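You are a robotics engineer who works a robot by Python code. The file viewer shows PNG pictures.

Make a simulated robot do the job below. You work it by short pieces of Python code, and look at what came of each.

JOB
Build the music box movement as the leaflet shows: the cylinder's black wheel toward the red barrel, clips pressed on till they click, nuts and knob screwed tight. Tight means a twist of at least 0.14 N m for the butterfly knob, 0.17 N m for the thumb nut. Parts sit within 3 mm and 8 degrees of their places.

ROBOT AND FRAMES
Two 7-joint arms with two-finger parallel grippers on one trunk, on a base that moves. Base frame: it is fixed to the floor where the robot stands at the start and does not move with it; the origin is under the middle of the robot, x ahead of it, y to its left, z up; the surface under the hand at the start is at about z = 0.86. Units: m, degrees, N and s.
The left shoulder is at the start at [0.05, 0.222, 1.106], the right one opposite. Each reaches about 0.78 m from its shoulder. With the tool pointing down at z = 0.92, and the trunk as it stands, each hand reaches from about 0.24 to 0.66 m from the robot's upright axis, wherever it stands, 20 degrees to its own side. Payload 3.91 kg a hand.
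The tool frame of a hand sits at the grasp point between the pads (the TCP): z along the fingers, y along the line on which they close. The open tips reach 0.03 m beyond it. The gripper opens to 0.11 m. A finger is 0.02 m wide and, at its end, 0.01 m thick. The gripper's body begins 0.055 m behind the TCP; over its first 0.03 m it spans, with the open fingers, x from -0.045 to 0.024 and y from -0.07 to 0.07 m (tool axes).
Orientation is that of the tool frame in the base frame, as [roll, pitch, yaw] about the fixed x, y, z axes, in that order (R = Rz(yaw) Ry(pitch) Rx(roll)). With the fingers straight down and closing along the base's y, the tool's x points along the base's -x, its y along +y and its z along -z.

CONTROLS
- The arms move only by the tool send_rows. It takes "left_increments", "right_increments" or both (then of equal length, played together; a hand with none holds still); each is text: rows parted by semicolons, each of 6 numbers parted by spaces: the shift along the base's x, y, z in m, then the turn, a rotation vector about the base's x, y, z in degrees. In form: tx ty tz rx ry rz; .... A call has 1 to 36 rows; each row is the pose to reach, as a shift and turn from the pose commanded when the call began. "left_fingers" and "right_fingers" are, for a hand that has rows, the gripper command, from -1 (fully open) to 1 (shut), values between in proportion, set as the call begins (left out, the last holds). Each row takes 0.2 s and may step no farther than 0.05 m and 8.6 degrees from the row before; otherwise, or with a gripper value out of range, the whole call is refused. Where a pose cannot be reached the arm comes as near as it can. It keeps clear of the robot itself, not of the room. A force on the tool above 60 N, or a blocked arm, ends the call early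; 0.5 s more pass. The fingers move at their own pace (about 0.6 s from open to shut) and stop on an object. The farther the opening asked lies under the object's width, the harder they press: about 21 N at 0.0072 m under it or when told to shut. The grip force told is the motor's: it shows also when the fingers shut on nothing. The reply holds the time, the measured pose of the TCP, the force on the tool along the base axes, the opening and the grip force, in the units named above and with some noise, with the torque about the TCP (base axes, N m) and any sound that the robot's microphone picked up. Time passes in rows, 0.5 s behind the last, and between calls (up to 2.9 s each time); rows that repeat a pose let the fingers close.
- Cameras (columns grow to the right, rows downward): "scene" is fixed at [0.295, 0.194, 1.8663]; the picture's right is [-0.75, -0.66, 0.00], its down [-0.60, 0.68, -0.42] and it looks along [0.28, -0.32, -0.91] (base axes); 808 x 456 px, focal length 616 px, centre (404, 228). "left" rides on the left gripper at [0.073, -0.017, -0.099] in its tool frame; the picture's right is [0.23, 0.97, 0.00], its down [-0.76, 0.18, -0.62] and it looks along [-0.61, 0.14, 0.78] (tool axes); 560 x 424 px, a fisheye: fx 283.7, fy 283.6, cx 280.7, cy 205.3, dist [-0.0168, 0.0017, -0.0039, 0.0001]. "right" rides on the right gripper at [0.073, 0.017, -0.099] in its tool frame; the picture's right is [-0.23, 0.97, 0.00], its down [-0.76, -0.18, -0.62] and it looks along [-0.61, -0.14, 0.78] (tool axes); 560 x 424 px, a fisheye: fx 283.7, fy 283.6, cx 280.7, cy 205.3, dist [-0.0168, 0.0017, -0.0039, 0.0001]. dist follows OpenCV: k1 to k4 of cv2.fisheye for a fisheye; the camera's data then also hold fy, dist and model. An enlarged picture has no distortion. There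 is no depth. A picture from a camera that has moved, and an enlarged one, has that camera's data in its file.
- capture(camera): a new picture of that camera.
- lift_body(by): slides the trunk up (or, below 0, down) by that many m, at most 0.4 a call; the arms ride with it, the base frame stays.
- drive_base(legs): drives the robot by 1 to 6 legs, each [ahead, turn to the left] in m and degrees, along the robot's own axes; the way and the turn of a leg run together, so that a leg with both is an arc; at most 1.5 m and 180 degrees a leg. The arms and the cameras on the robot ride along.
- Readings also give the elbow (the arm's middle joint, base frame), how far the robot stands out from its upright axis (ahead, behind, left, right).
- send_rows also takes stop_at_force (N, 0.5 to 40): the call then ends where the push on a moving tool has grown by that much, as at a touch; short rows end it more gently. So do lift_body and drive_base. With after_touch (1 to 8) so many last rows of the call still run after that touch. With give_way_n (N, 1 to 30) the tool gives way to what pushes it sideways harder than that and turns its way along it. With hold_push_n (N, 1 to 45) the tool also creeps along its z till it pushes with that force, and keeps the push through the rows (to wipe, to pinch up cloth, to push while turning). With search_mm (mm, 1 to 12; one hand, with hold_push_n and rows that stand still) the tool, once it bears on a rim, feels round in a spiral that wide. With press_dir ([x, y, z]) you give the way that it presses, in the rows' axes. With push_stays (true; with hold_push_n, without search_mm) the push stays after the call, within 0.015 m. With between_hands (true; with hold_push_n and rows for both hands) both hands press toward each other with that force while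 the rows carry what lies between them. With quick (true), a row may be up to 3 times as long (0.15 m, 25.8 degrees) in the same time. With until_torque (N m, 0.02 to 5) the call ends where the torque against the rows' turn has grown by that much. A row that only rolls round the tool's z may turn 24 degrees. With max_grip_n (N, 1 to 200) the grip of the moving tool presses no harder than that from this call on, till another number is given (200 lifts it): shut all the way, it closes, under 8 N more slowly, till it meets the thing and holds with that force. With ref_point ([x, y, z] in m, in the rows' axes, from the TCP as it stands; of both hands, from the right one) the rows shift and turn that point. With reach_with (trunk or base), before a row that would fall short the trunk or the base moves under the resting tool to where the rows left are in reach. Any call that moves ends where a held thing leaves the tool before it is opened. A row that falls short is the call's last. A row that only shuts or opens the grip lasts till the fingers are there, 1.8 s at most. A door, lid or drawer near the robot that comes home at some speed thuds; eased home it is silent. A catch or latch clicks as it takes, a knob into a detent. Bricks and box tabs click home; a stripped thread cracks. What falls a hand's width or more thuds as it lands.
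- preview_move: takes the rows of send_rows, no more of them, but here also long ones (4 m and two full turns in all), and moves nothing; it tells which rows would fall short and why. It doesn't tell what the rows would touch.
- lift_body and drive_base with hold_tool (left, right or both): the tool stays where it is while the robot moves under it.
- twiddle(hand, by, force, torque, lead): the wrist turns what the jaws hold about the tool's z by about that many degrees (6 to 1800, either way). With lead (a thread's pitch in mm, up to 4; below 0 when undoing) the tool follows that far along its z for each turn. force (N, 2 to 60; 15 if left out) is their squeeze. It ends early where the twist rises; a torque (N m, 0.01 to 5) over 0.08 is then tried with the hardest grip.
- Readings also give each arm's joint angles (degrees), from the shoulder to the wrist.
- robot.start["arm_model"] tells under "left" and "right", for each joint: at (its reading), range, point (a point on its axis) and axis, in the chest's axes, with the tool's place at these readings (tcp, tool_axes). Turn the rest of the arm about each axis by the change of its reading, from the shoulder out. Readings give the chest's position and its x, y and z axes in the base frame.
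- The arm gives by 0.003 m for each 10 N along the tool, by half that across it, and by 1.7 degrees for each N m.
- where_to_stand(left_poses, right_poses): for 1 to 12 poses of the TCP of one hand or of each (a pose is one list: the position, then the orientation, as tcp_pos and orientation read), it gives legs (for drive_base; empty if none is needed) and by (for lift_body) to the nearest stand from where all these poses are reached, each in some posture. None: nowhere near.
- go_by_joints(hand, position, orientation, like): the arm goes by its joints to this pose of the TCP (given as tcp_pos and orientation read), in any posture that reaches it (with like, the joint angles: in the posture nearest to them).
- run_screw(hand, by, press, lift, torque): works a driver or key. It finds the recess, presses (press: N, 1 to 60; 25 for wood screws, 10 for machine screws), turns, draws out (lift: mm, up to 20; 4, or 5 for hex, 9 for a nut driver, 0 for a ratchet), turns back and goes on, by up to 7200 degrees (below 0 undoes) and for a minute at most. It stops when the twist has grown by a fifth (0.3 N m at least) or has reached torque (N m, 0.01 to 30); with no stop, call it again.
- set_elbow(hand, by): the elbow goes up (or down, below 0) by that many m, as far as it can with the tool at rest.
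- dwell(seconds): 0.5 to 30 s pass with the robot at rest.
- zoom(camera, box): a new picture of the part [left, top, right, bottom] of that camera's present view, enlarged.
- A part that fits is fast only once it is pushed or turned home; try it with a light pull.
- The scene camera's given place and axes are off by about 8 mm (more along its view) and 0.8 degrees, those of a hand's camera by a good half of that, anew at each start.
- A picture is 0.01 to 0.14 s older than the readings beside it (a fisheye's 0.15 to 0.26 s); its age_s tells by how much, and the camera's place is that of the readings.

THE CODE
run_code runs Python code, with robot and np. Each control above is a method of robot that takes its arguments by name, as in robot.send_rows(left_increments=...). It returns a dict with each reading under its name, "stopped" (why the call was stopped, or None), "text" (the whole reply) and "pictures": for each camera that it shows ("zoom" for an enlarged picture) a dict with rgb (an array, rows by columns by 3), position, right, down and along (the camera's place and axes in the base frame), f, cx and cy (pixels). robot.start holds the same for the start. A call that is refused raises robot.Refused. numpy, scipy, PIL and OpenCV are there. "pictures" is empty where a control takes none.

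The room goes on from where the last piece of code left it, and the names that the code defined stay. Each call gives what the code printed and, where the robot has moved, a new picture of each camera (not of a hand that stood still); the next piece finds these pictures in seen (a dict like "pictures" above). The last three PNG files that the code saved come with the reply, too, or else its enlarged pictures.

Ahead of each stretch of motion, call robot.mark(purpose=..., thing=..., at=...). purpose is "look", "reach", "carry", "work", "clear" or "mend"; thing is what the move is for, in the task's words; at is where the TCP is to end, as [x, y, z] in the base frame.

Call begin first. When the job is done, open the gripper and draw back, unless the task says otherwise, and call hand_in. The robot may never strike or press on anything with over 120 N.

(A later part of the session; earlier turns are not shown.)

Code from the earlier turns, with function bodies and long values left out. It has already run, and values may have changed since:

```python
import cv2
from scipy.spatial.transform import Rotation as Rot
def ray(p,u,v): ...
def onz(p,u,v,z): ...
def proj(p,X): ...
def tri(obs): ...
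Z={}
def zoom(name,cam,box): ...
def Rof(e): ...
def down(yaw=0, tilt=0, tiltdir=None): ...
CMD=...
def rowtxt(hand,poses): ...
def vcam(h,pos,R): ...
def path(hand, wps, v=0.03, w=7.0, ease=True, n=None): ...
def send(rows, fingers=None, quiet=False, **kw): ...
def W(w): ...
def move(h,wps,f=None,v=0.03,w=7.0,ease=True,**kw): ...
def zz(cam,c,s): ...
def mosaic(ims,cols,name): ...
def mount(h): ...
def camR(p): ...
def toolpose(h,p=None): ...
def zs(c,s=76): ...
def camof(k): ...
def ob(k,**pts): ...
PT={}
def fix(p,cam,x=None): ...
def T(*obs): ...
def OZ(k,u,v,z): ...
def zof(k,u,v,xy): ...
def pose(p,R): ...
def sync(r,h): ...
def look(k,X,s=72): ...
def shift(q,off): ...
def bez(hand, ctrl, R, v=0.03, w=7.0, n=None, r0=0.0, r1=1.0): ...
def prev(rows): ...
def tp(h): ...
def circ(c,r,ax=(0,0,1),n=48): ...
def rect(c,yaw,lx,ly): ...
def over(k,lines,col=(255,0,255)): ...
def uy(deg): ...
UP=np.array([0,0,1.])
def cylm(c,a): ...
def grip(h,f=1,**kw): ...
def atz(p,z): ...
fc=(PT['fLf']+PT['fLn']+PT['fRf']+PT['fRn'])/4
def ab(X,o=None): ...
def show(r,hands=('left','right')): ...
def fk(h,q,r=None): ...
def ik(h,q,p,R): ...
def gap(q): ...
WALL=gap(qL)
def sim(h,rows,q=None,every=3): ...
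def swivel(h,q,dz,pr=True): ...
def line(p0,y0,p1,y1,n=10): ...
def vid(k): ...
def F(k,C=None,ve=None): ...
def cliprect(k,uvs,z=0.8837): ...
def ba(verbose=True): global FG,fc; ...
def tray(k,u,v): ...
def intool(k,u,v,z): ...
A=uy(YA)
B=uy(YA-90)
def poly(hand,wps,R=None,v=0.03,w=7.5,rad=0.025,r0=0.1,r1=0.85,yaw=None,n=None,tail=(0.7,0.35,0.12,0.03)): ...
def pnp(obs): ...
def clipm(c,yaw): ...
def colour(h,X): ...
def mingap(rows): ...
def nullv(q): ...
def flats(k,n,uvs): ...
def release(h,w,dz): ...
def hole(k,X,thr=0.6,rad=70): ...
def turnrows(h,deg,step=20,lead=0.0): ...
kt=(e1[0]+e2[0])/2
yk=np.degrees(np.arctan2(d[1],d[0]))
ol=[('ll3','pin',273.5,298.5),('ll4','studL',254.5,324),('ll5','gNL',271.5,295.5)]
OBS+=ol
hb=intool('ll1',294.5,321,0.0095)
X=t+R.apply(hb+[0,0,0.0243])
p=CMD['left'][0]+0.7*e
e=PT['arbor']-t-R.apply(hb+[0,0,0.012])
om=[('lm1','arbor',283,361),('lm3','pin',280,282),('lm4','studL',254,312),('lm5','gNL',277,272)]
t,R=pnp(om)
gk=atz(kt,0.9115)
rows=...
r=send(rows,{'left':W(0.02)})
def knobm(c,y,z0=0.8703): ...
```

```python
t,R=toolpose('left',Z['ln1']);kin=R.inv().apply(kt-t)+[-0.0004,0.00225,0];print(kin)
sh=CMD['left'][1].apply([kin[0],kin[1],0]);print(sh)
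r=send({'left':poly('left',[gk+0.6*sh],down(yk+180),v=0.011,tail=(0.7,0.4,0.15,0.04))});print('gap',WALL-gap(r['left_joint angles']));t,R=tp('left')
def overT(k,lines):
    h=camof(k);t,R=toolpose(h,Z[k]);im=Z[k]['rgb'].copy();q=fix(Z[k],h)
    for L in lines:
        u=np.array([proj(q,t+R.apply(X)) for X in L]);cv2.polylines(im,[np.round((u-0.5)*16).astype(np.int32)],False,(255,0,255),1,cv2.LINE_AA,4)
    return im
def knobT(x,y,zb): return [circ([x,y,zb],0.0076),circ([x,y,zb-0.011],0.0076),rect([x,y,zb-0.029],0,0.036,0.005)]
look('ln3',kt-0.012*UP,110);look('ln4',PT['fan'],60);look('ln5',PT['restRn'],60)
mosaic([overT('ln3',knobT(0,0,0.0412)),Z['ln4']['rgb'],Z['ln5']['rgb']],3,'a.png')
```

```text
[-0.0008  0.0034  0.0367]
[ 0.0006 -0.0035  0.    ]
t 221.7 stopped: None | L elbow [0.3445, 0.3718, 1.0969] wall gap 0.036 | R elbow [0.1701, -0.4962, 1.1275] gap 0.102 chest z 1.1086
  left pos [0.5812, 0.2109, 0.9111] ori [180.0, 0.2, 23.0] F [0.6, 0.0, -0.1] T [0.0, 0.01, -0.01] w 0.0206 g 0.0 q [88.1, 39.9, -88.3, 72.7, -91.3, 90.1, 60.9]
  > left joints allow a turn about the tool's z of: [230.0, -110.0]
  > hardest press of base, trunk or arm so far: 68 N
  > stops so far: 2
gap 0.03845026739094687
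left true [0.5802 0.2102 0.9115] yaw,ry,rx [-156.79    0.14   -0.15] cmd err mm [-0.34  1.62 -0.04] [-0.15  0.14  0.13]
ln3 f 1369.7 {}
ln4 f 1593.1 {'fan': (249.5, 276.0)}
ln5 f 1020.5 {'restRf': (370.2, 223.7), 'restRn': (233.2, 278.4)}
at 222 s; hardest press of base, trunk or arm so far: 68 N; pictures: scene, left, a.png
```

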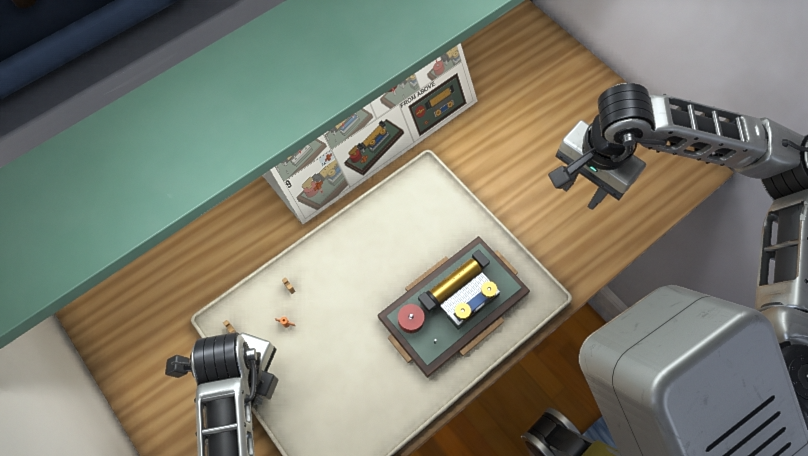

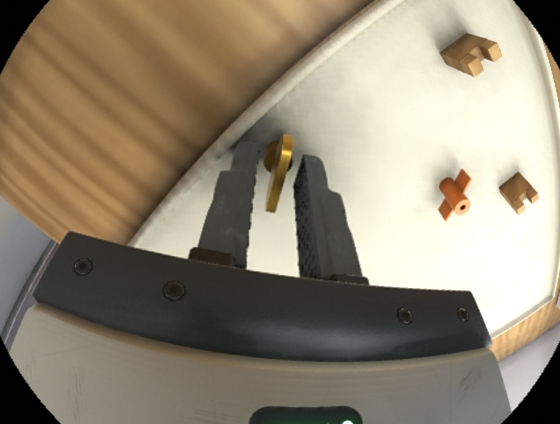

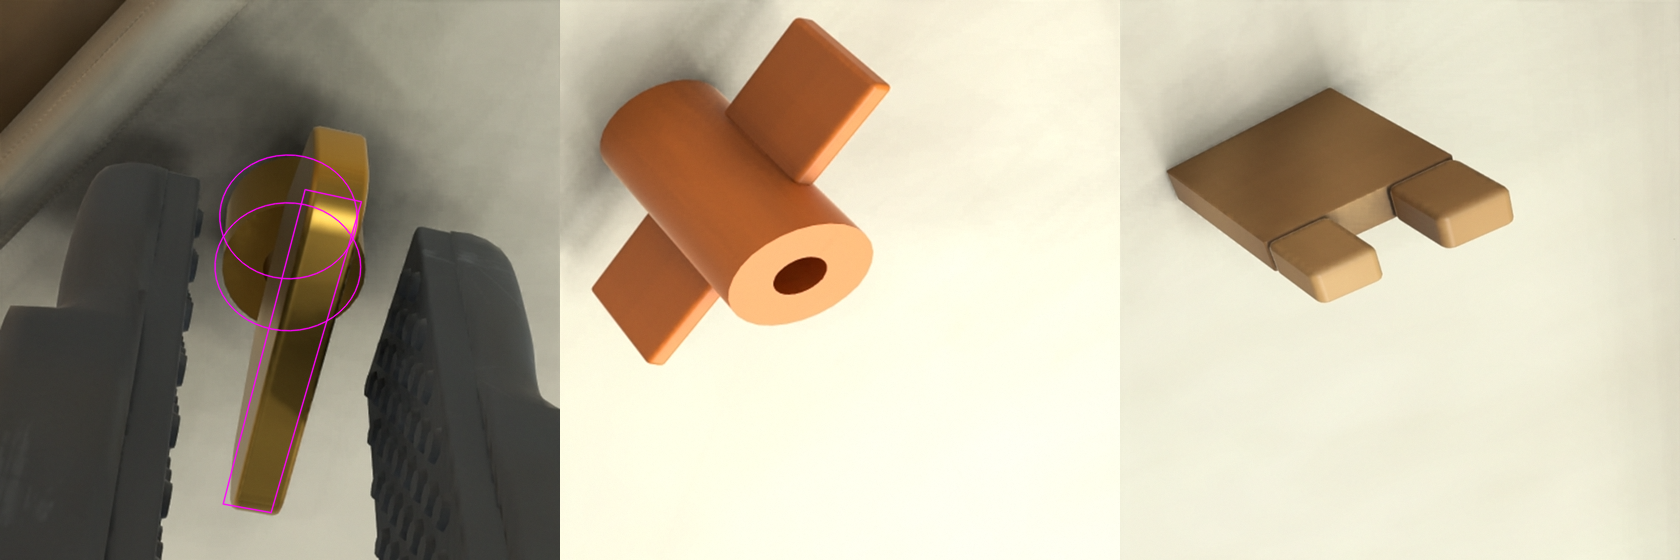

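```python
r=grip('left');assert 0.002<r['left_width']<0.008
look('ln6',kt-0.012*UP,110);look('ln7',PT['fan'],60)
t1,_=toolpose('left');t2,_=pnp([('ln4','fan',240,275.5),('ln5','restRn',225,274),('ln5','restRf',360,216)]);print(t1,t2,CMD['left'][0])
CMD['left'][0]=(t2*2+CMD['left'][0])/3
tgt=atz(PT['arbor'],0.972);p=CMD['left'][0]
rows={'left':poly('left',[p+[0,-0.002,0.03],[0.555,0.15,0.984],atz(tgt,0.984),tgt],down(253),rad=0.035,tail=(0.8,0.6,0.4,0.2,0.08,0.03))}
assert mingap(rows['left'])>0.025;prev(rows)
robot.mark(purpose='carry',thing='butterfly knob',at=list(atz(tgt,0.962)))
r=send(rows);t,R=tp('left');print(ab(t),ab(PT['arbor']))
look('lo1',t-0.024*UP,110)
mosaic([overT('ln6',knobT(0,0,0.0412)),overT('lo1',knobT(0,0,0.0412)),look('lo3',PT['pin'],50),look('lo4',PT['studL'],56),look('lo5',PT['gNL'],56),look('lo6',PT['arbor'],50)],3,'a.png')
```

```text
t 222.3 stopped: None | L elbow [0.3445, 0.3718, 1.0969] wall gap 0.036 | R elbow [0.1701, -0.4962, 1.1275] gap 0.102 chest z 1.1086
  left pos [0.5811, 0.2108, 0.911] ori [179.9, 0.2, 23.0] F [-1.1, -0.4, -0.4] T [-0.01, -0.02, 0.0] w 0.004 g 20.5 q [88.1, 39.9, -88.3, 72.8, -91.3, 90.0, 60.9]
  > left joints allow a turn about the tool's z of: [230.0, -110.0]
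  > hardest press of base, trunk or arm so far: 68 N
  > stops so far: 2
ln6 f 1369.7 {}
ln7 f 1593.1 {'fan': (250.6, 281.7)}
pnp shift mm [ 0.67 -0.12  0.31] [-0.14 -0.15 -0.21] res [1.6 0.2 1.8]
[0.58   0.2102 0.9114] [0.5808 0.2101 0.9118] [0.5805 0.2086 0.9115]
min wall gap 0.039 q min [ 89.  14. -88.  73. -91.  91.  61.] max [ 96.  40. -86.  84. -85.  98. 148.]
every row is in reach
t 225.9 stopped: None | L elbow [0.3805, 0.2465, 1.136] wall gap 0.154 | R elbow [0.1697, -0.4955, 1.1246] gap 0.103 chest z 1.1082
  left pos [0.4751, -0.0294, 0.9702] ori [179.9, 0.2, 73.0] F [0.0, -0.7, -0.2] T [0.02, 0.02, 0.01] w 0.004 g 21.4 q [95.5, 14.0, -87.6, 83.6, -85.1, 94.1, 148.0]
  > left joints allow a turn about the tool's z of: [320.0, -20.0]
  > hardest press of base, trunk or arm so far: 68 N
  > stops so far: 2
left true [ 0.4757 -0.0272  0.9716] yaw,ry,rx [-106.89   -0.05   -0.1 ] cmd err mm [ 0.12  1.33 -0.37] [-0.1  -0.05  0.11]
[ 93.39  -2.05 971.63] [ 92.06  -1.95 926.1 ]
lo1 f 1371.3 {'arbor': (282.7, 199.8), 'fLf': (328.4, 413.9), 'fLn': (218.4, 405.9)}
lo3 f 2089.0 {'pin': (289.2, 289.4)}
lo4 f 2089.0 {'studL': (292.7, 272.5)}
lo5 f 1909.7 {'gNL': (308.9, 308.4)}
lo6 f 2089.0 {'arbor': (283.1, 283.0)}
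at 226 s; hardest press of base, trunk or arm so far: 68 N; pictures: scene, left, a.png
```

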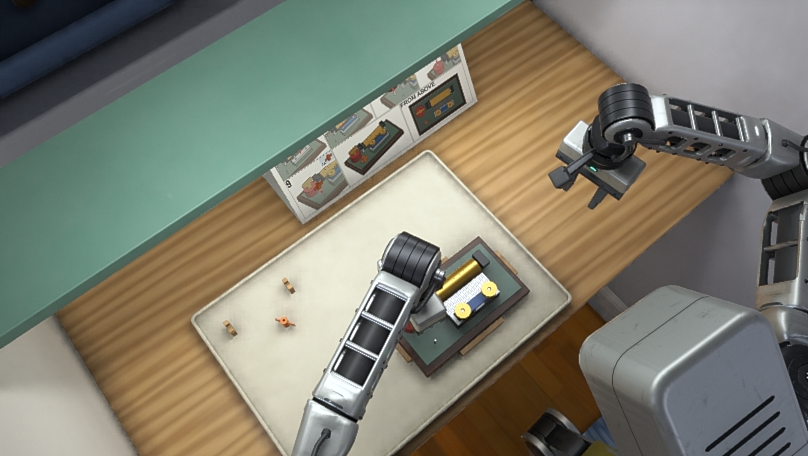

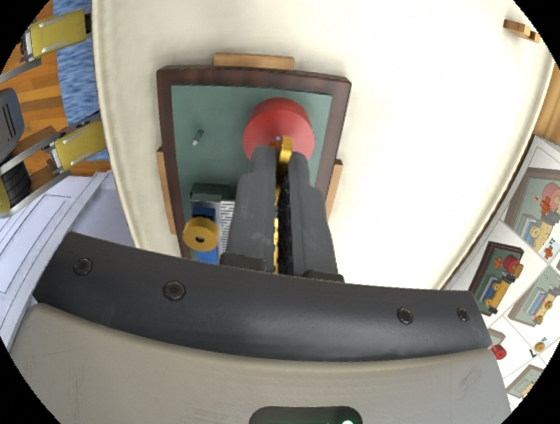

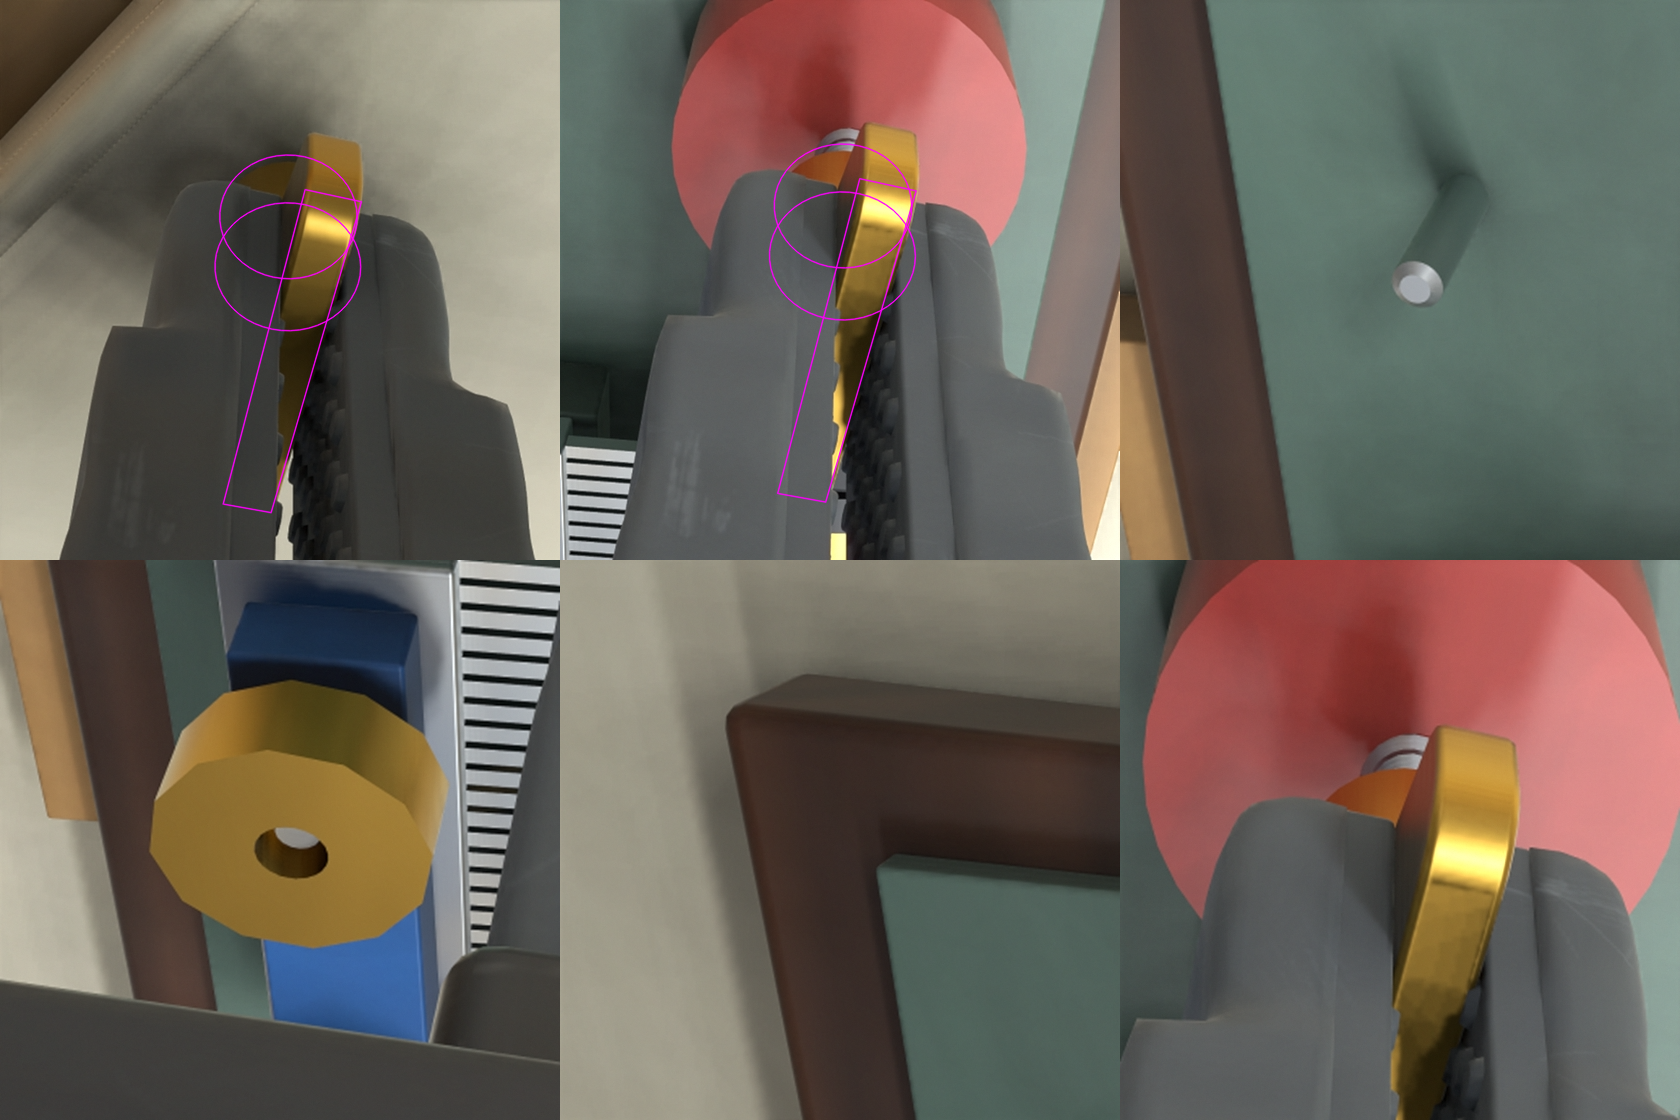

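```python
PT['nutLtop']=atz(PT['studL'],0.9354)
oo=[('lo3','pin',295,289),('lo4','nutLtop',291.5,292.5),('lo5','gNL',316,309)];t,R=pnp(oo)
hk=np.array([-0.0009,0,0.0412]);X=t+R.apply(hk);print(ab(X),ab(PT['arbor']),ab(CMD['left'][0]),(R*down(253).inv()).as_rotvec(degrees=True))
e=PT['arbor']-X;e[2]=0;assert np.linalg.norm(e)<0.002
CMD['left'][0][2]=t[2];p=CMD['left'][0]+0.8*e;R=CMD['left'][1]
r=send({'left':[(atz(p,z),R) for z in [0.9705,0.969,0.9675,0.966,0.9645,0.963,0.9615,0.960,0.9585]]},stop_at_force=3);t,R=tp('left');print(ab(t+R.apply(hk)))
look('lp1',t-0.024*UP,110)
mosaic([overT('lp1',knobT(-0.0009,0,0.0412)),look('lp3',PT['pin'],50),look('lp4',PT['studL'],56),look('lp5',PT['gNL'],56)],2,'a.png')
```

```text
pnp shift mm [-0.47  0.06  0.01] [0.03 0.02 0.03] res [0.3 0.2 0.3]
[ 92.43  -2.61 930.44] [ 92.06  -1.95 926.1 ] [ 92.06  -1.95 972.  ] [-0.0724 -0.0283  0.1409]
t 228.0 stopped: stopped in row 8 (left hand): the force on the tool changed by as much as was asked; the commanded pose now lies on the row's line, as far along as the tool got | L elbow [0.3807, 0.2466, 1.1328] wall gap 0.154 | R elbow [0.1697, -0.4955, 1.1246] gap 0.103 chest z 1.1082
  left pos [0.4763, -0.0279, 0.9621] ori [179.9, 0.1, 72.9] F [0.0, 0.8, 0.3] T [0.04, 0.02, -0.03] w 0.004 g 20.9 q [94.6, 13.9, -88.2, 83.7, -85.9, 93.2, 148.0]
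  > left joints allow a turn about the tool's z of: [320.0, -20.0]
  > hardest press of base, trunk or arm so far: 68 N
  > stops so far: 2
  > stopped in row 8 (left hand): the force on the tool changed by as much as was asked; the commanded pose now lies on the row's line, as far along as the tool got
left true [ 0.4757 -0.0279  0.9623] yaw,ry,rx [-106.89   -0.13   -0.06] cmd err mm [0. 0. 0.] [0. 0. 0.]
[ 91.76  -1.9  921.07]
lp1 f 1371.3 {'arbor': (280.8, 234.9), 'fLf': (328.8, 453.3), 'fLn': (213.9, 445.2)}
lp3 f 2089.0 {'pin': (294.8, 289.6)}
lp4 f 2089.0 {'studL': (292.3, 273.7), 'nutLtop': (285.6, 294.8)}
lp5 f 1912.8 {'gNL': (305.5, 308.0)}
at 228 s; hardest press of base, trunk or arm so far: 68 N; pictures: scene, left, a.png
```

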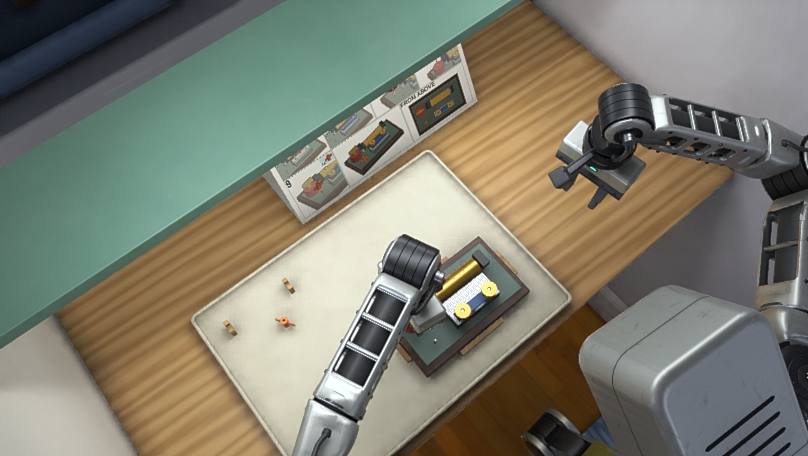

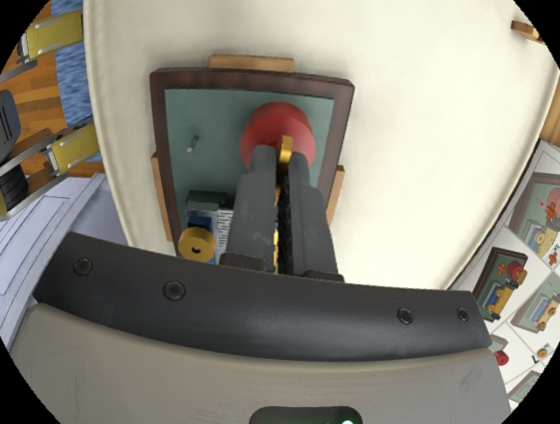

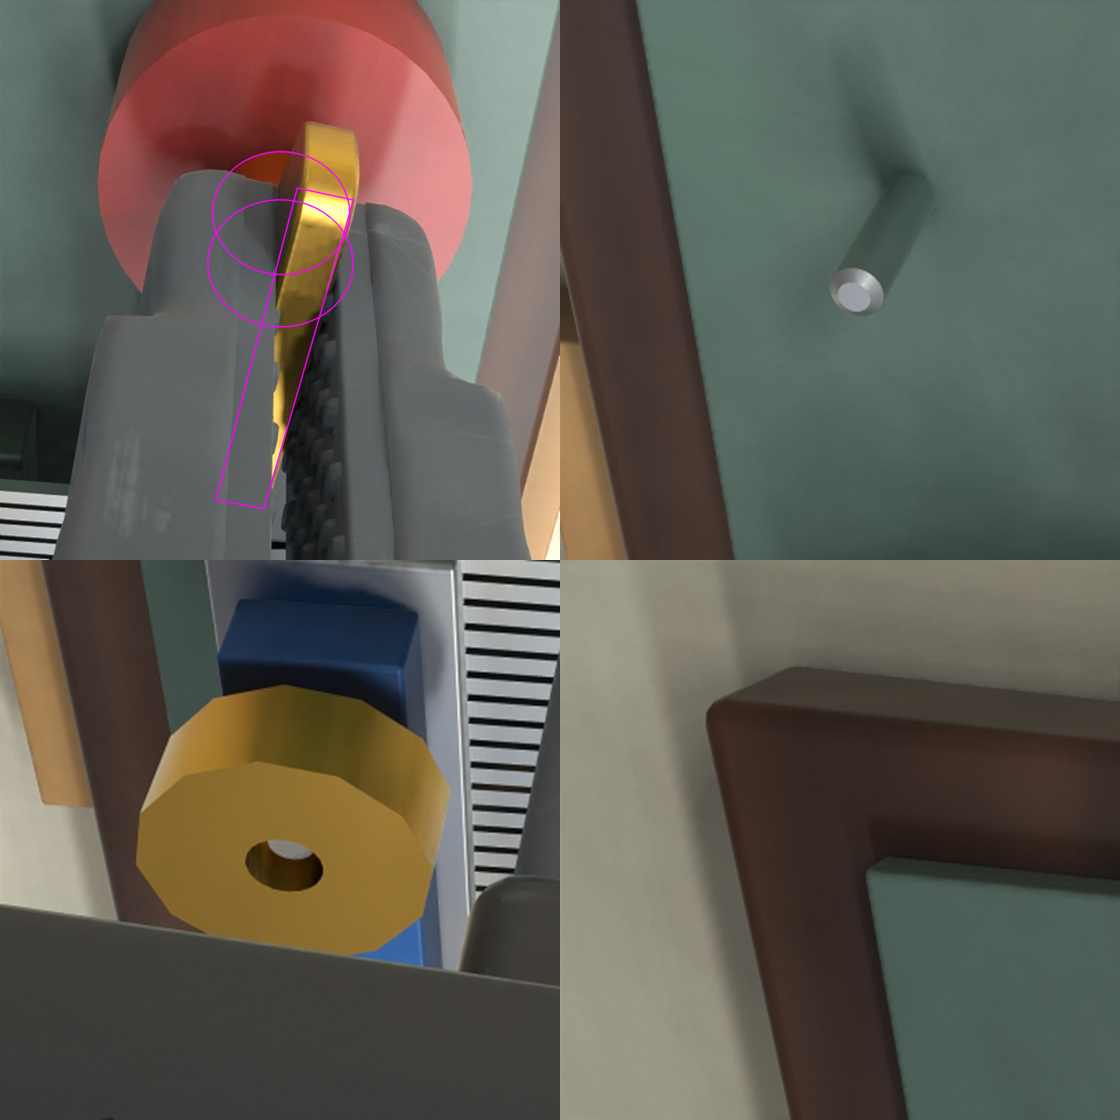

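```python
op=[('lp3','pin',293,297),('lp4','nutLtop',284,305),('lp5','gNL',305,310.5)];t,R=pnp(op);print(t,ab(t+R.apply(hk)));CMD['left']=[t,R]
robot.mark(purpose='work',thing='butterfly knob',at=list(atz(PT['arbor'],0.959)))
ref=[float(x) for x in R.apply([hk[0],0,0])];AX=t+np.array(ref)
try: r=send({'left':turnrows('left',290)},hold_push_n=4,until_torque=0.12,ref_point=ref)
except robot.Refused as ex: print('refused',ex)
t,R=tp('left');print(ab(t+R.apply(hk)))
```

```text
pnp shift mm [-0.22  0.02 -1.21] [0.02 0.03 0.06] res [0.4 0.1 0.5]
[ 0.4755 -0.0279  0.9611] [ 91.75  -2.15 919.86]
t 231.7 stopped: None | L elbow [0.3797, 0.2478, 1.1213] wall gap 0.153 | R elbow [0.1697, -0.4955, 1.1246] gap 0.103 chest z 1.1083
  left pos [0.475, -0.029, 0.9614] ori [180.0, 0.3, 142.7] F [2.4, 0.5, 4.3] T [0.03, 0.08, 0.02] w 0.004 g 20.7 q [91.8, 13.8, -84.5, 83.9, -89.1, 95.8, -142.0]
  > left joints allow a turn about the tool's z of: [30.0, -310.0]
  > hardest press of base, trunk or arm so far: 68 N
  > stops so far: 2
left true [ 0.4745 -0.0279  0.9617] yaw,ry,rx [-37.24  -0.23  -0.11] cmd err mm [0. 0. 0.] [0. 0. 0.]
[ 92.05  -2.16 920.54]
at 232 s; hardest press of base, trunk or arm so far: 68 N; pictures: scene, left
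```

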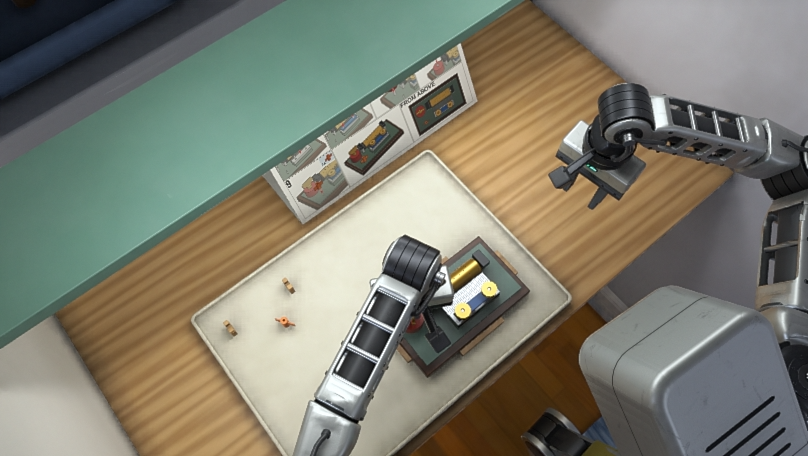

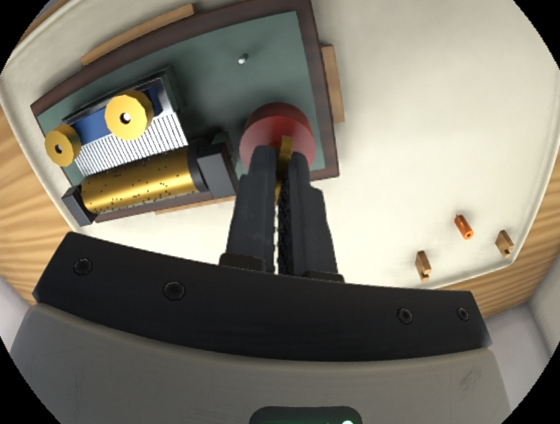

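```python
Rk=down(253-290+0.0);CMD['left']=[atz(AX,0.9603-0.0013)-Rk.apply([hk[0],0,0]),Rk]
def back(p=None):
    p0,R=CMD['left'];p=p0 if p is None else p
    rows=[(p0,R),(p,R),(p,R)];s=np.cumsum([0.4,1,1,1,1,1,1,1,0.6,0.2]);s=s/s[-1]
    rows+=[(p,R*Rot.from_euler('z',-180*x,degrees=True)) for x in s]
    return send({'left':rows},{'left':W(0.056)})
r=back(atz(AX,0.9600)+[0.0003,0,0]);t,R=tp('left')
look('lq1',t-0.024*UP,110)
mosaic([overT('lq1',knobT(0,0,0.0409)),look('lq3',PT['pin'],50),look('lq4',PT['studL'],56),look('lq5',PT['studR'],56)],2,'a.png')
```

```text
t 235.5 stopped: None | L elbow [0.3826, 0.2416, 1.1243] wall gap 0.158 | R elbow [0.1697, -0.4955, 1.1246] gap 0.103 chest z 1.1082
  left pos [0.4762, -0.0297, 0.9603] ori [179.9, 0.4, -37.2] F [0.5, -0.4, -0.6] T [0.01, -0.01, 0.0] w 0.0554 g 0.0 q [92.4, 13.5, -85.3, 83.1, -88.0, 95.6, 37.8]
  > left joints allow a turn about the tool's z of: [210.0, -130.0]
  > hardest press of base, trunk or arm so far: 68 N
  > stops so far: 2
left true [ 0.4765 -0.0298  0.9611] yaw,ry,rx [142.94   0.25   0.11] cmd err mm [ 0.92 -1.07  1.06] [ 0.11  0.25 -0.06]
lq1 f 1371.3 {'arbor': (275.1, 245.4), 'gNL': (238.2, 557.3), 'pin': (422.5, 498.7)}
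lq3 f 2089.0 {'pin': (279.1, 278.3)}
lq4 f 2089.0 {'studL': (260.8, 280.6), 'nutLtop': (272.2, 301.2)}
lq5 f 1560.0 {'gNR': (487.5, 158.7), 'studR': (246.0, 287.3)}
at 235 s; hardest press of base, trunk or arm so far: 68 N; pictures: scene, left, a.png
```

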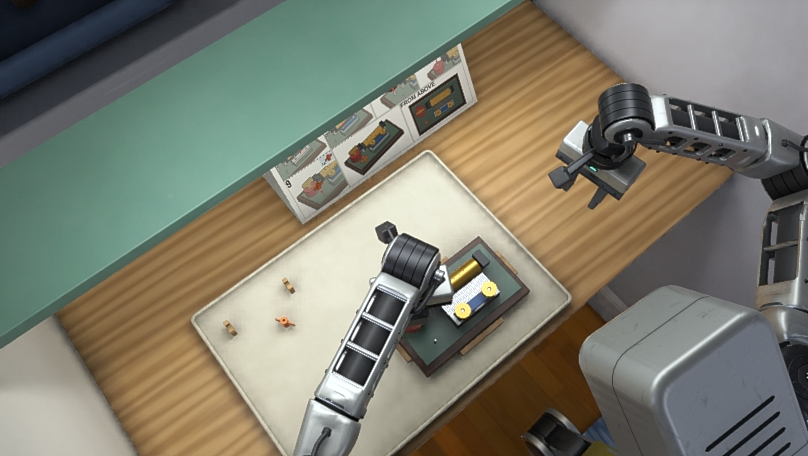

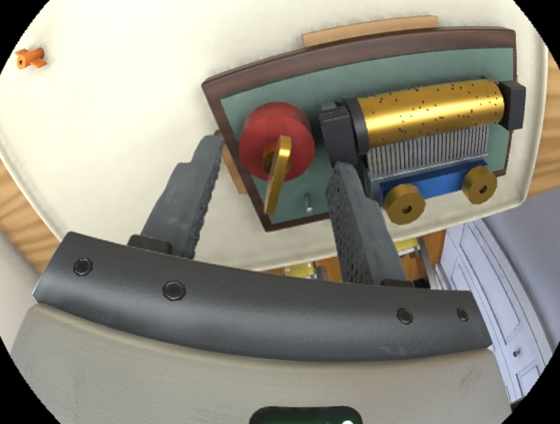

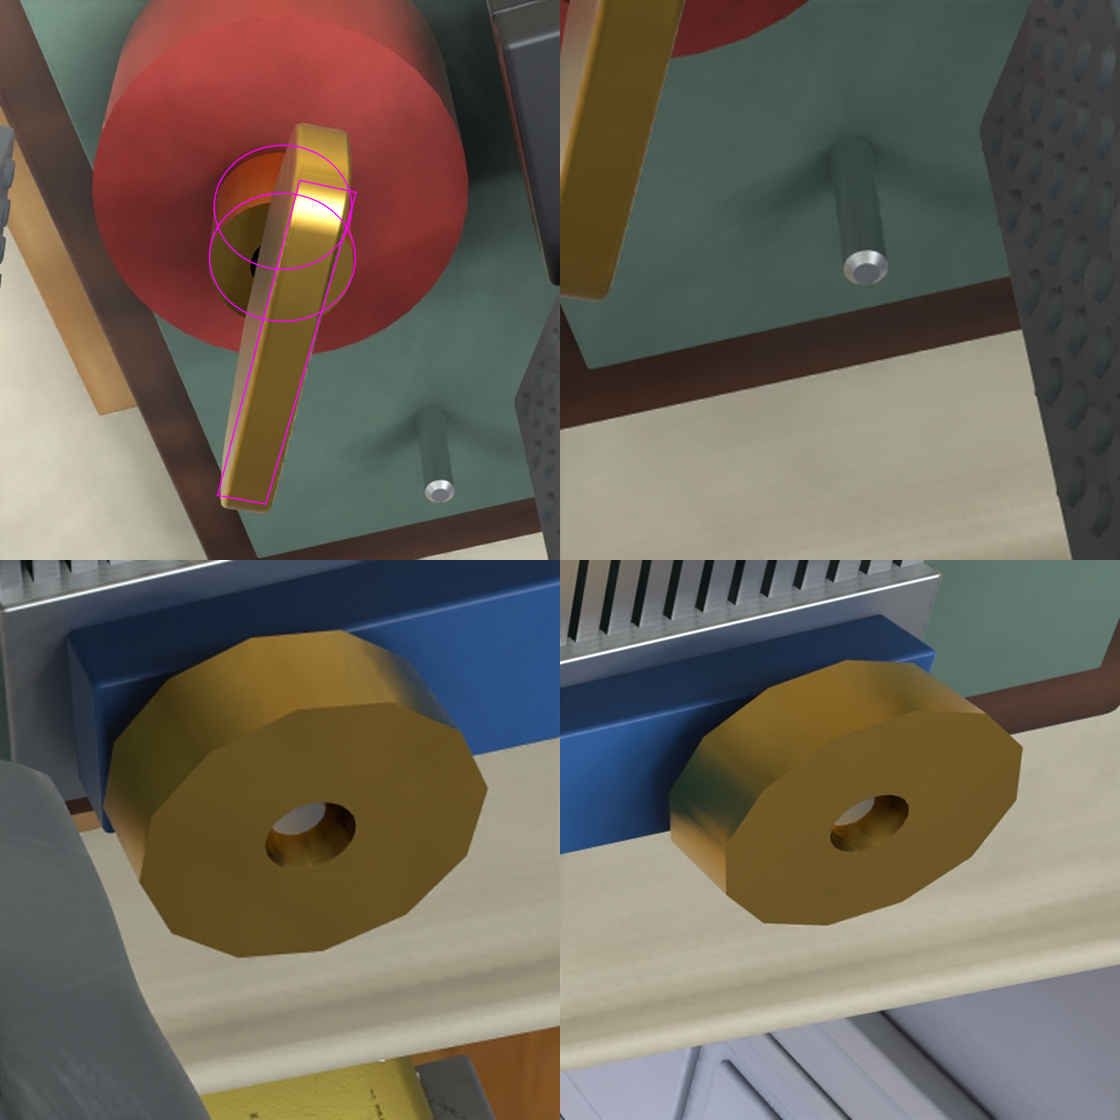

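```python
def stroke(step,ut=0.08,deg=180):
    r=grip('left');assert 0.002<r['left_width']<0.007
    return send({'left':turnrows('left',deg,step=step,lead=0.001)},until_torque=ut)
r=stroke(18);total=470
if r['stopped'] is None:
    r=back();r=stroke(12);total=650
tp('left');print(total)
```

```text
t 236.2 stopped: None | L elbow [0.3826, 0.2416, 1.1243] wall gap 0.158 | R elbow [0.1697, -0.4955, 1.1246] gap 0.103 chest z 1.1082
  left pos [0.4761, -0.0296, 0.9605] ori [179.9, 0.4, -37.1] F [-0.2, -0.6, 0.0] T [-0.01, 0.0, 0.02] w 0.004 g 20.5 q [92.4, 13.5, -85.3, 83.1, -88.0, 95.7, 37.9]
  > left joints allow a turn about the tool's z of: [210.0, -130.0]
  > hardest press of base, trunk or arm so far: 68 N
  > stops so far: 2
t 238.8 stopped: None | L elbow [0.3826, 0.2417, 1.1199] wall gap 0.158 | R elbow [0.1697, -0.4955, 1.1246] gap 0.103 chest z 1.1082
  left pos [0.4746, -0.0279, 0.9597] ori [179.8, 0.3, 142.9] F [0.9, -0.3, -0.2] T [-0.04, -0.03, 0.04] w 0.004 g 21.3 q [91.5, 13.8, -84.2, 84.1, -89.5, 96.1, -141.6]
  > left joints allow a turn about the tool's z of: [30.0, -310.0]
  > hardest press of base, trunk or arm so far: 68 N
  > stops so far: 2
t 241.9 stopped: None | L elbow [0.3843, 0.2418, 1.1247] wall gap 0.158 | R elbow [0.1697, -0.4955, 1.1246] gap 0.103 chest z 1.1081
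  left pos [0.4749, -0.0289, 0.9589] ori [-179.9, 0.1, -36.9] F [-0.2, -0.4, 0.0] T [0.03, 0.01, -0.03] w 0.0561 g 0.1 q [92.7, 13.5, -85.9, 83.4, -87.9, 95.2, 38.3]
  > left joints allow a turn about the tool's z of: [210.0, -130.0]
  > hardest press of base, trunk or arm so far: 68 N
  > stops so far: 2
t 242.7 stopped: None | L elbow [0.3843, 0.2418, 1.1247] wall gap 0.158 | R elbow [0.1697, -0.4955, 1.1246] gap 0.103 chest z 1.1081
  left pos [0.4753, -0.0288, 0.9589] ori [-179.8, 0.1, -36.8] F [1.5, 1.3, -0.3] T [0.0, -0.02, 0.07] w 0.0042 g 21.1 q [92.7, 13.5, -85.9, 83.3, -88.0, 95.2, 38.4]
  > left joints allow a turn about the tool's z of: [210.0, -130.0]
  > hardest press of base, trunk or arm so far: 68 N
  > stops so far: 2
t 246.3 stopped: None | L elbow [0.3823, 0.2448, 1.1176] wall gap 0.155 | R elbow [0.1697, -0.4955, 1.1246] gap 0.103 chest z 1.1082
  left pos [0.4756, -0.0283, 0.9583] ori [180.0, -0.1, 143.0] F [-2.2, 1.4, 2.6] T [-0.03, -0.02, 0.05] w 0.0042 g 21.0 q [91.5, 13.6, -84.4, 83.7, -89.2, 96.1, -141.9]
  > left joints allow a turn about the tool's z of: [30.0, -310.0]
  > hardest press of base, trunk or arm so far: 68 N
  > stops so far: 2
left true [ 0.4747 -0.0279  0.9605] yaw,ry,rx [-37.     0.01  -0.06] cmd err mm [-0.86  0.88  1.52] [-0.06  0.01  0.  ]
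650
at 246 s; hardest press of base, trunk or arm so far: 68 N; pictures: scene, left
```

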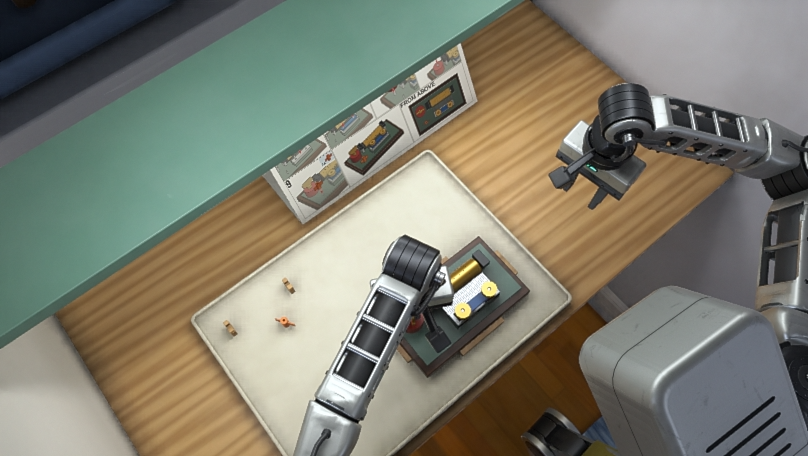

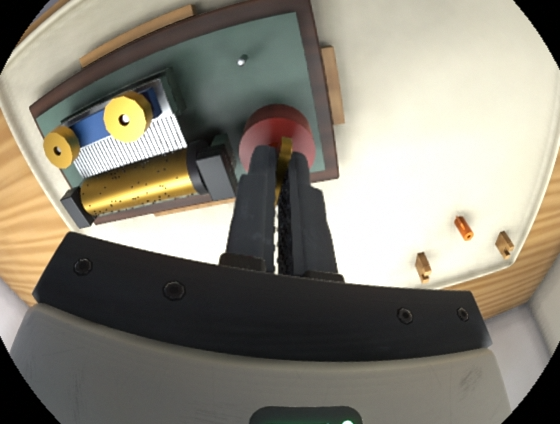

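```python
r=back(CMD['left'][0]+0.0004*UP);t,R=toolpose('left');look('lq2',t-0.024*UP,110)
mosaic([Z['lq1']['rgb'],Z['lq2']['rgb']],2,'a.png');print([(Z[k]['f'],Z[k]['cx'],Z[k]['cy']) for k in ['lq1','lq2']])
r=stroke(8);tp('left')
```

```text
t 249.6 stopped: None | L elbow [0.3832, 0.2417, 1.1204] wall gap 0.158 | R elbow [0.1697, -0.4955, 1.1246] gap 0.103 chest z 1.1081
  left pos [0.4761, -0.0288, 0.9584] ori [-179.9, 0.2, -37.0] F [-0.5, 0.1, 0.0] T [0.02, 0.04, 0.01] w 0.0554 g 0.1 q [92.1, 13.5, -85.1, 83.4, -88.6, 95.8, 38.2]
  > left joints allow a turn about the tool's z of: [210.0, -130.0]
  > hardest press of base, trunk or arm so far: 68 N
  > stops so far: 2
lq2 f 1371.3 {'arbor': (277.6, 239.8), 'gNL': (238.7, 556.5), 'pin': (425.1, 497.7)}
[(1371.3, 299.0, 466.5), (1371.3, 299.0, 466.5)]
t 250.3 stopped: None | L elbow [0.3832, 0.2417, 1.1204] wall gap 0.158 | R elbow [0.1697, -0.4955, 1.1246] gap 0.103 chest z 1.1081
  left pos [0.4771, -0.0291, 0.9596] ori [-179.9, 0.2, -37.1] F [0.7, 0.8, 0.6] T [0.0, 0.01, 0.02] w 0.0041 g 21.0 q [92.1, 13.5, -85.1, 83.3, -88.6, 95.8, 38.1]
  > left joints allow a turn about the tool's z of: [210.0, -130.0]
  > hardest press of base, trunk or arm so far: 68 N
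  > stops so far: 2
t 255.4 stopped: None | L elbow [0.3812, 0.2421, 1.1172] wall gap 0.158 | R elbow [0.1697, -0.4955, 1.1246] gap 0.103 chest z 1.1081
  left pos [0.4768, -0.029, 0.9591] ori [179.7, 0.2, 143.2] F [1.0, -0.4, 0.7] T [0.02, 0.03, 0.03] w 0.0041 g 21.1 q [91.3, 13.6, -84.2, 83.9, -89.6, 96.2, -141.5]
  > left joints allow a turn about the tool's z of: [30.0, -310.0]
  > hardest press of base, trunk or arm so far: 68 N
  > stops so far: 2
left true [ 0.4744 -0.0283  0.9585] yaw,ry,rx [-36.81  -0.1    0.02] cmd err mm [-1.17  0.43 -0.39] [ 0.02 -0.1   0.19]
at 255 s; hardest press of base, trunk or arm so far: 68 N; pictures: scene, a.png
```

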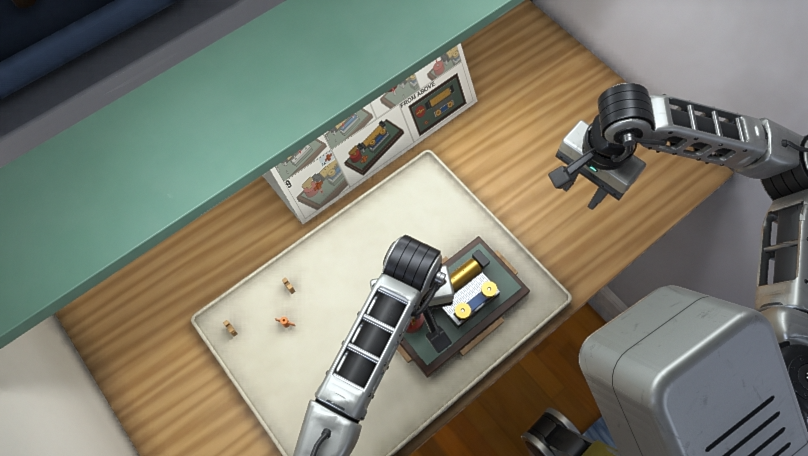

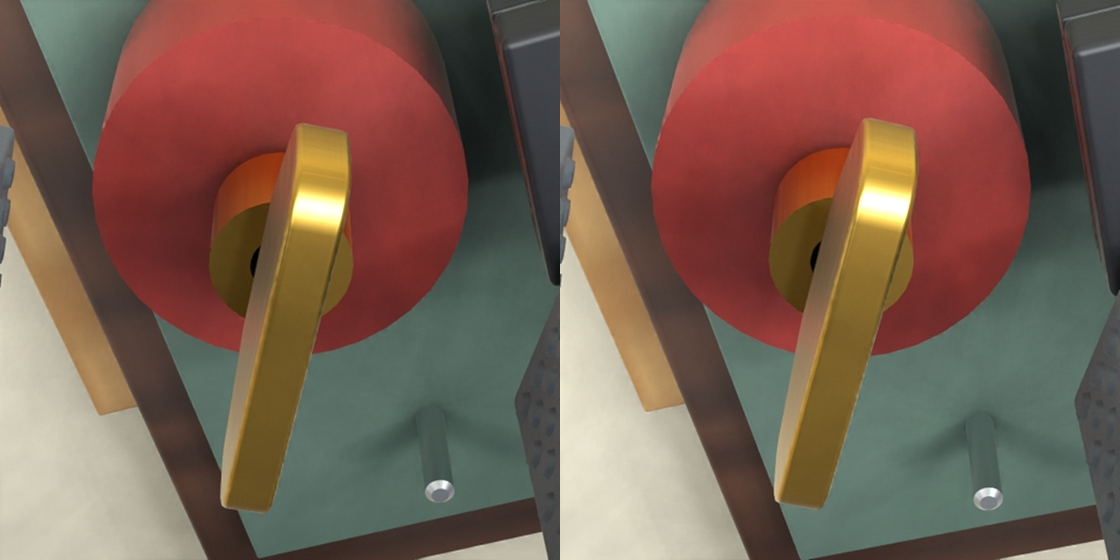

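```python
for i in range(2):
    r=back();r=stroke(8)
    if r['stopped'] is not None or abs(r['left_torque'][2])>0.09: break
tp('left');print(i)
```

```text
t 258.8 stopped: None | L elbow [0.3851, 0.2449, 1.1225] wall gap 0.155 | R elbow [0.1692, -0.4955, 1.1295] gap 0.103 chest z 1.1098
  left pos [0.4748, -0.029, 0.9584] ori [-180.0, 0.1, -37.0] F [0.6, -0.5, -0.5] T [0.0, -0.02, 0.0] w 0.0554 g 0.0 q [91.6, 13.5, -85.1, 83.6, -88.9, 95.5, 38.3]
  > left joints allow a turn about the tool's z of: [210.0, -130.0]
  > hardest press of base, trunk or arm so far: 68 N
  > stops so far: 2
t 259.6 stopped: None | L elbow [0.3851, 0.2449, 1.1225] wall gap 0.155 | R elbow [0.1692, -0.4955, 1.1295] gap 0.103 chest z 1.1098
  left pos [0.4775, -0.0276, 0.9571] ori [-180.0, 0.1, -36.9] F [1.4, 2.3, -0.6] T [0.03, -0.02, 0.02] w 0.0041 g 20.7 q [91.6, 13.6, -85.1, 83.6, -88.9, 95.5, 38.3]
  > left joints allow a turn about the tool's z of: [210.0, -130.0]
  > hardest press of base, trunk or arm so far: 68 N
  > stops so far: 2
t 265.2 stopped: None | L elbow [0.3841, 0.244, 1.1178] wall gap 0.156 | R elbow [0.1692, -0.4955, 1.1295] gap 0.103 chest z 1.1098
  left pos [0.4773, -0.0275, 0.9567] ori [179.7, 0.1, 143.1] F [-0.2, -0.5, -1.7] T [-0.02, -0.02, 0.0] w 0.0041 g 21.0 q [91.1, 13.6, -84.4, 83.9, -89.8, 96.0, -141.5]
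  > left joints allow a turn about the tool's z of: [30.0, -310.0]
  > hardest press of base, trunk or arm so far: 68 N
  > stops so far: 2
t 269.2 stopped: None | L elbow [0.383, 0.2445, 1.1195] wall gap 0.155 | R elbow [0.1692, -0.4955, 1.1295] gap 0.103 chest z 1.1098
  left pos [0.4779, -0.0277, 0.9574] ori [180.0, 0.4, -37.2] F [0.2, -0.1, 0.0] T [0.0, 0.03, 0.02] w 0.0567 g 0.1 q [91.2, 13.4, -84.5, 83.2, -89.3, 96.1, 37.8]
  > left joints allow a turn about the tool's z of: [210.0, -130.0]
  > hardest press of base, trunk or arm so far: 68 N
  > stops so far: 2
t 270.0 stopped: None | L elbow [0.383, 0.2445, 1.1195] wall gap 0.155 | R elbow [0.1692, -0.4955, 1.1295] gap 0.103 chest z 1.1098
  left pos [0.4777, -0.0278, 0.9573] ori [180.0, 0.4, -37.2] F [-0.5, -1.1, -1.2] T [0.02, 0.01, -0.03] w 0.0041 g 21.1 q [91.2, 13.4, -84.5, 83.2, -89.3, 96.1, 37.8]
  > left joints allow a turn about the tool's z of: [210.0, -130.0]
  > hardest press of base, trunk or arm so far: 68 N
  > stops so far: 2
t 272.1 stopped: stopped in row 9 (left hand): the torque grew by the amount asked; the commanded pose is now the measured one | L elbow [0.3848, 0.2425, 1.119] wall gap 0.157 | R elbow [0.1692, -0.4955, 1.1295] gap 0.103 chest z 1.1098
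  left pos [0.4774, -0.028, 0.9571] ori [180.0, 0.3, -87.3] F [0.6, -0.4, 0.8] T [0.01, 0.01, -0.14] w 0.0041 g 21.0 q [91.1, 13.3, -84.4, 83.4, -89.7, 96.2, -12.0]
  > left joints allow a turn about the tool's z of: [160.0, -180.0]
  > hardest press of base, trunk or arm so far: 68 N
  > stops so far: 2
  > stopped in row 9 (left hand): the torque grew by the amount asked; the commanded pose is now the measured one
left true [ 0.4762 -0.03    0.9585] yaw,ry,rx [92.79  0.12  0.28] cmd err mm [0. 0. 0.] [0. 0. 0.]
1
at 272 s; hardest press of base, trunk or arm so far: 68 N; pictures: scene, left
```

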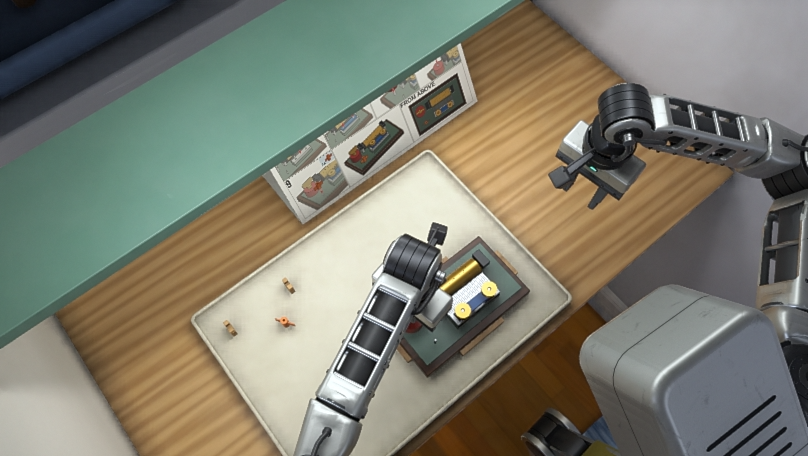

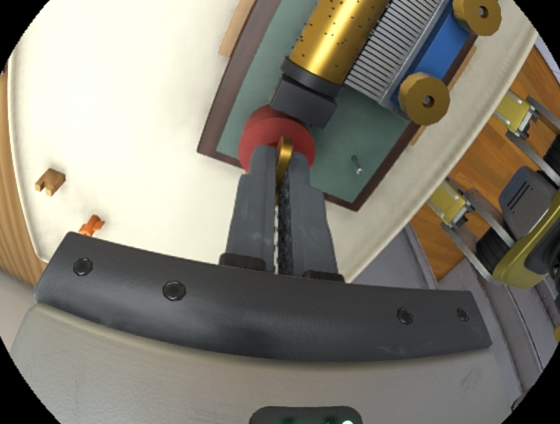

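```python
p,R=CMD['left']
r=send({'left':[(p,R*Rot.from_euler('z',a,degrees=True)) for a in [1.5,3,4.5,6]]},until_torque=0.36)
```

```text
t 273.2 stopped: None | L elbow [0.3805, 0.241, 1.1164] wall gap 0.159 | R elbow [0.1692, -0.4955, 1.1295] gap 0.103 chest z 1.1098
  left pos [0.4774, -0.028, 0.9571] ori [179.9, 0.3, -92.5] F [-0.3, -1.1, -0.7] T [0.0, 0.01, 0.2] w 0.0041 g 20.9 q [91.1, 13.3, -84.4, 83.4, -89.7, 96.2, -17.3]
  > left joints allow a turn about the tool's z of: [150.0, -190.0]
  > hardest press of base, trunk or arm so far: 68 N
  > stops so far: 2
at 273 s; hardest press of base, trunk or arm so far: 68 N; pictures: scene, left
```

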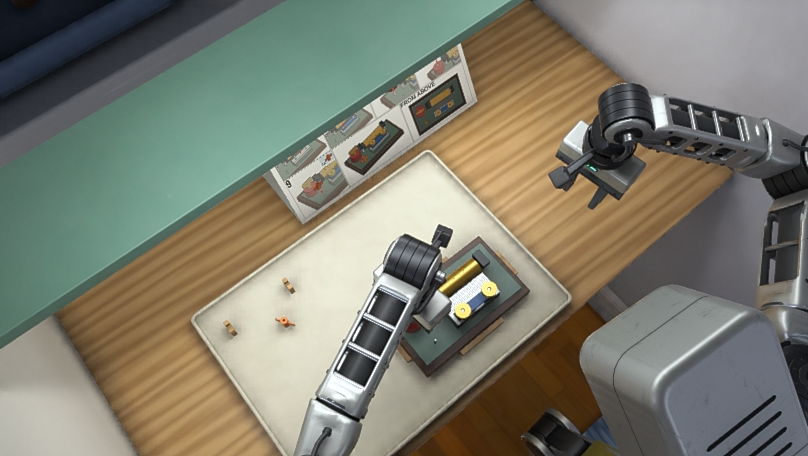

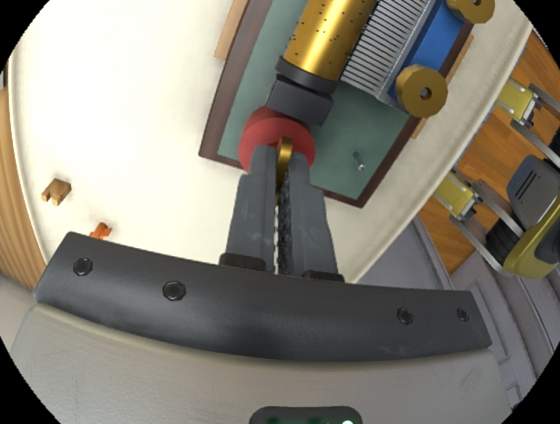

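```python
p,R=CMD['left']
r=send({'left':[(p,R*Rot.from_euler('z',a,degrees=True)) for a in [1,2,3]]},until_torque=0.1);tp('left')
def fanm(c,y,L=0.019):
    return [circ(c,0.006),circ(c,0.0022),circ(c-0.024*UP,0.006),rect(c-0.005*UP,y,2*L,0.002),rect(c-0.018*UP,y,2*L,0.002)]
w1=T(('lK',398,225),('lP',436,193),('sA',560,325),('ln4',95,364));w2=T(('lK',73,349),('lP',31,325),('sA',444,289),('ln4',327,88));print(w1,w2)
d=w2[0]-w1[0];yf=np.degrees(np.arctan2(d[1],d[0]));print(yf,np.linalg.norm(d),PT['fan'])
mosaic([over(k,fanm(PT['fan'],yf)) for k in ['lK','lP','ln4']],3,'a.png')
```

```text
t 274.1 stopped: None | L elbow [0.3805, 0.241, 1.1164] wall gap 0.159 | R elbow [0.1692, -0.4955, 1.1295] gap 0.103 chest z 1.1098
  left pos [0.4774, -0.028, 0.9571] ori [-180.0, 0.4, -95.8] F [-0.6, -0.4, -0.1] T [0.04, 0.0, 0.19] w 0.0042 g 21.1 q [91.1, 13.3, -84.4, 83.5, -89.7, 96.2, -20.6]
  > left joints allow a turn about the tool's z of: [150.0, -190.0]
  > hardest press of base, trunk or arm so far: 68 N
  > stops so far: 2
left true [ 0.4759 -0.0288  0.9595] yaw,ry,rx [84.26 -0.06  0.29] cmd err mm [-0.24  1.15  0.97] [ 0.01 -0.19  0.47]
(array([0.6151, 0.1015, 0.8872]), [0.47, 0.55, 1.24, 0.72]) (array([0.6462, 0.1161, 0.8882]), [0.06, 0.23, 0.04, 0.19])
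25.08003730285221 0.034362667525672 [0.6313 0.1087 0.8945]
at 274 s; hardest press of base, trunk or arm so far: 68 N; pictures: scene, left, a.png
```

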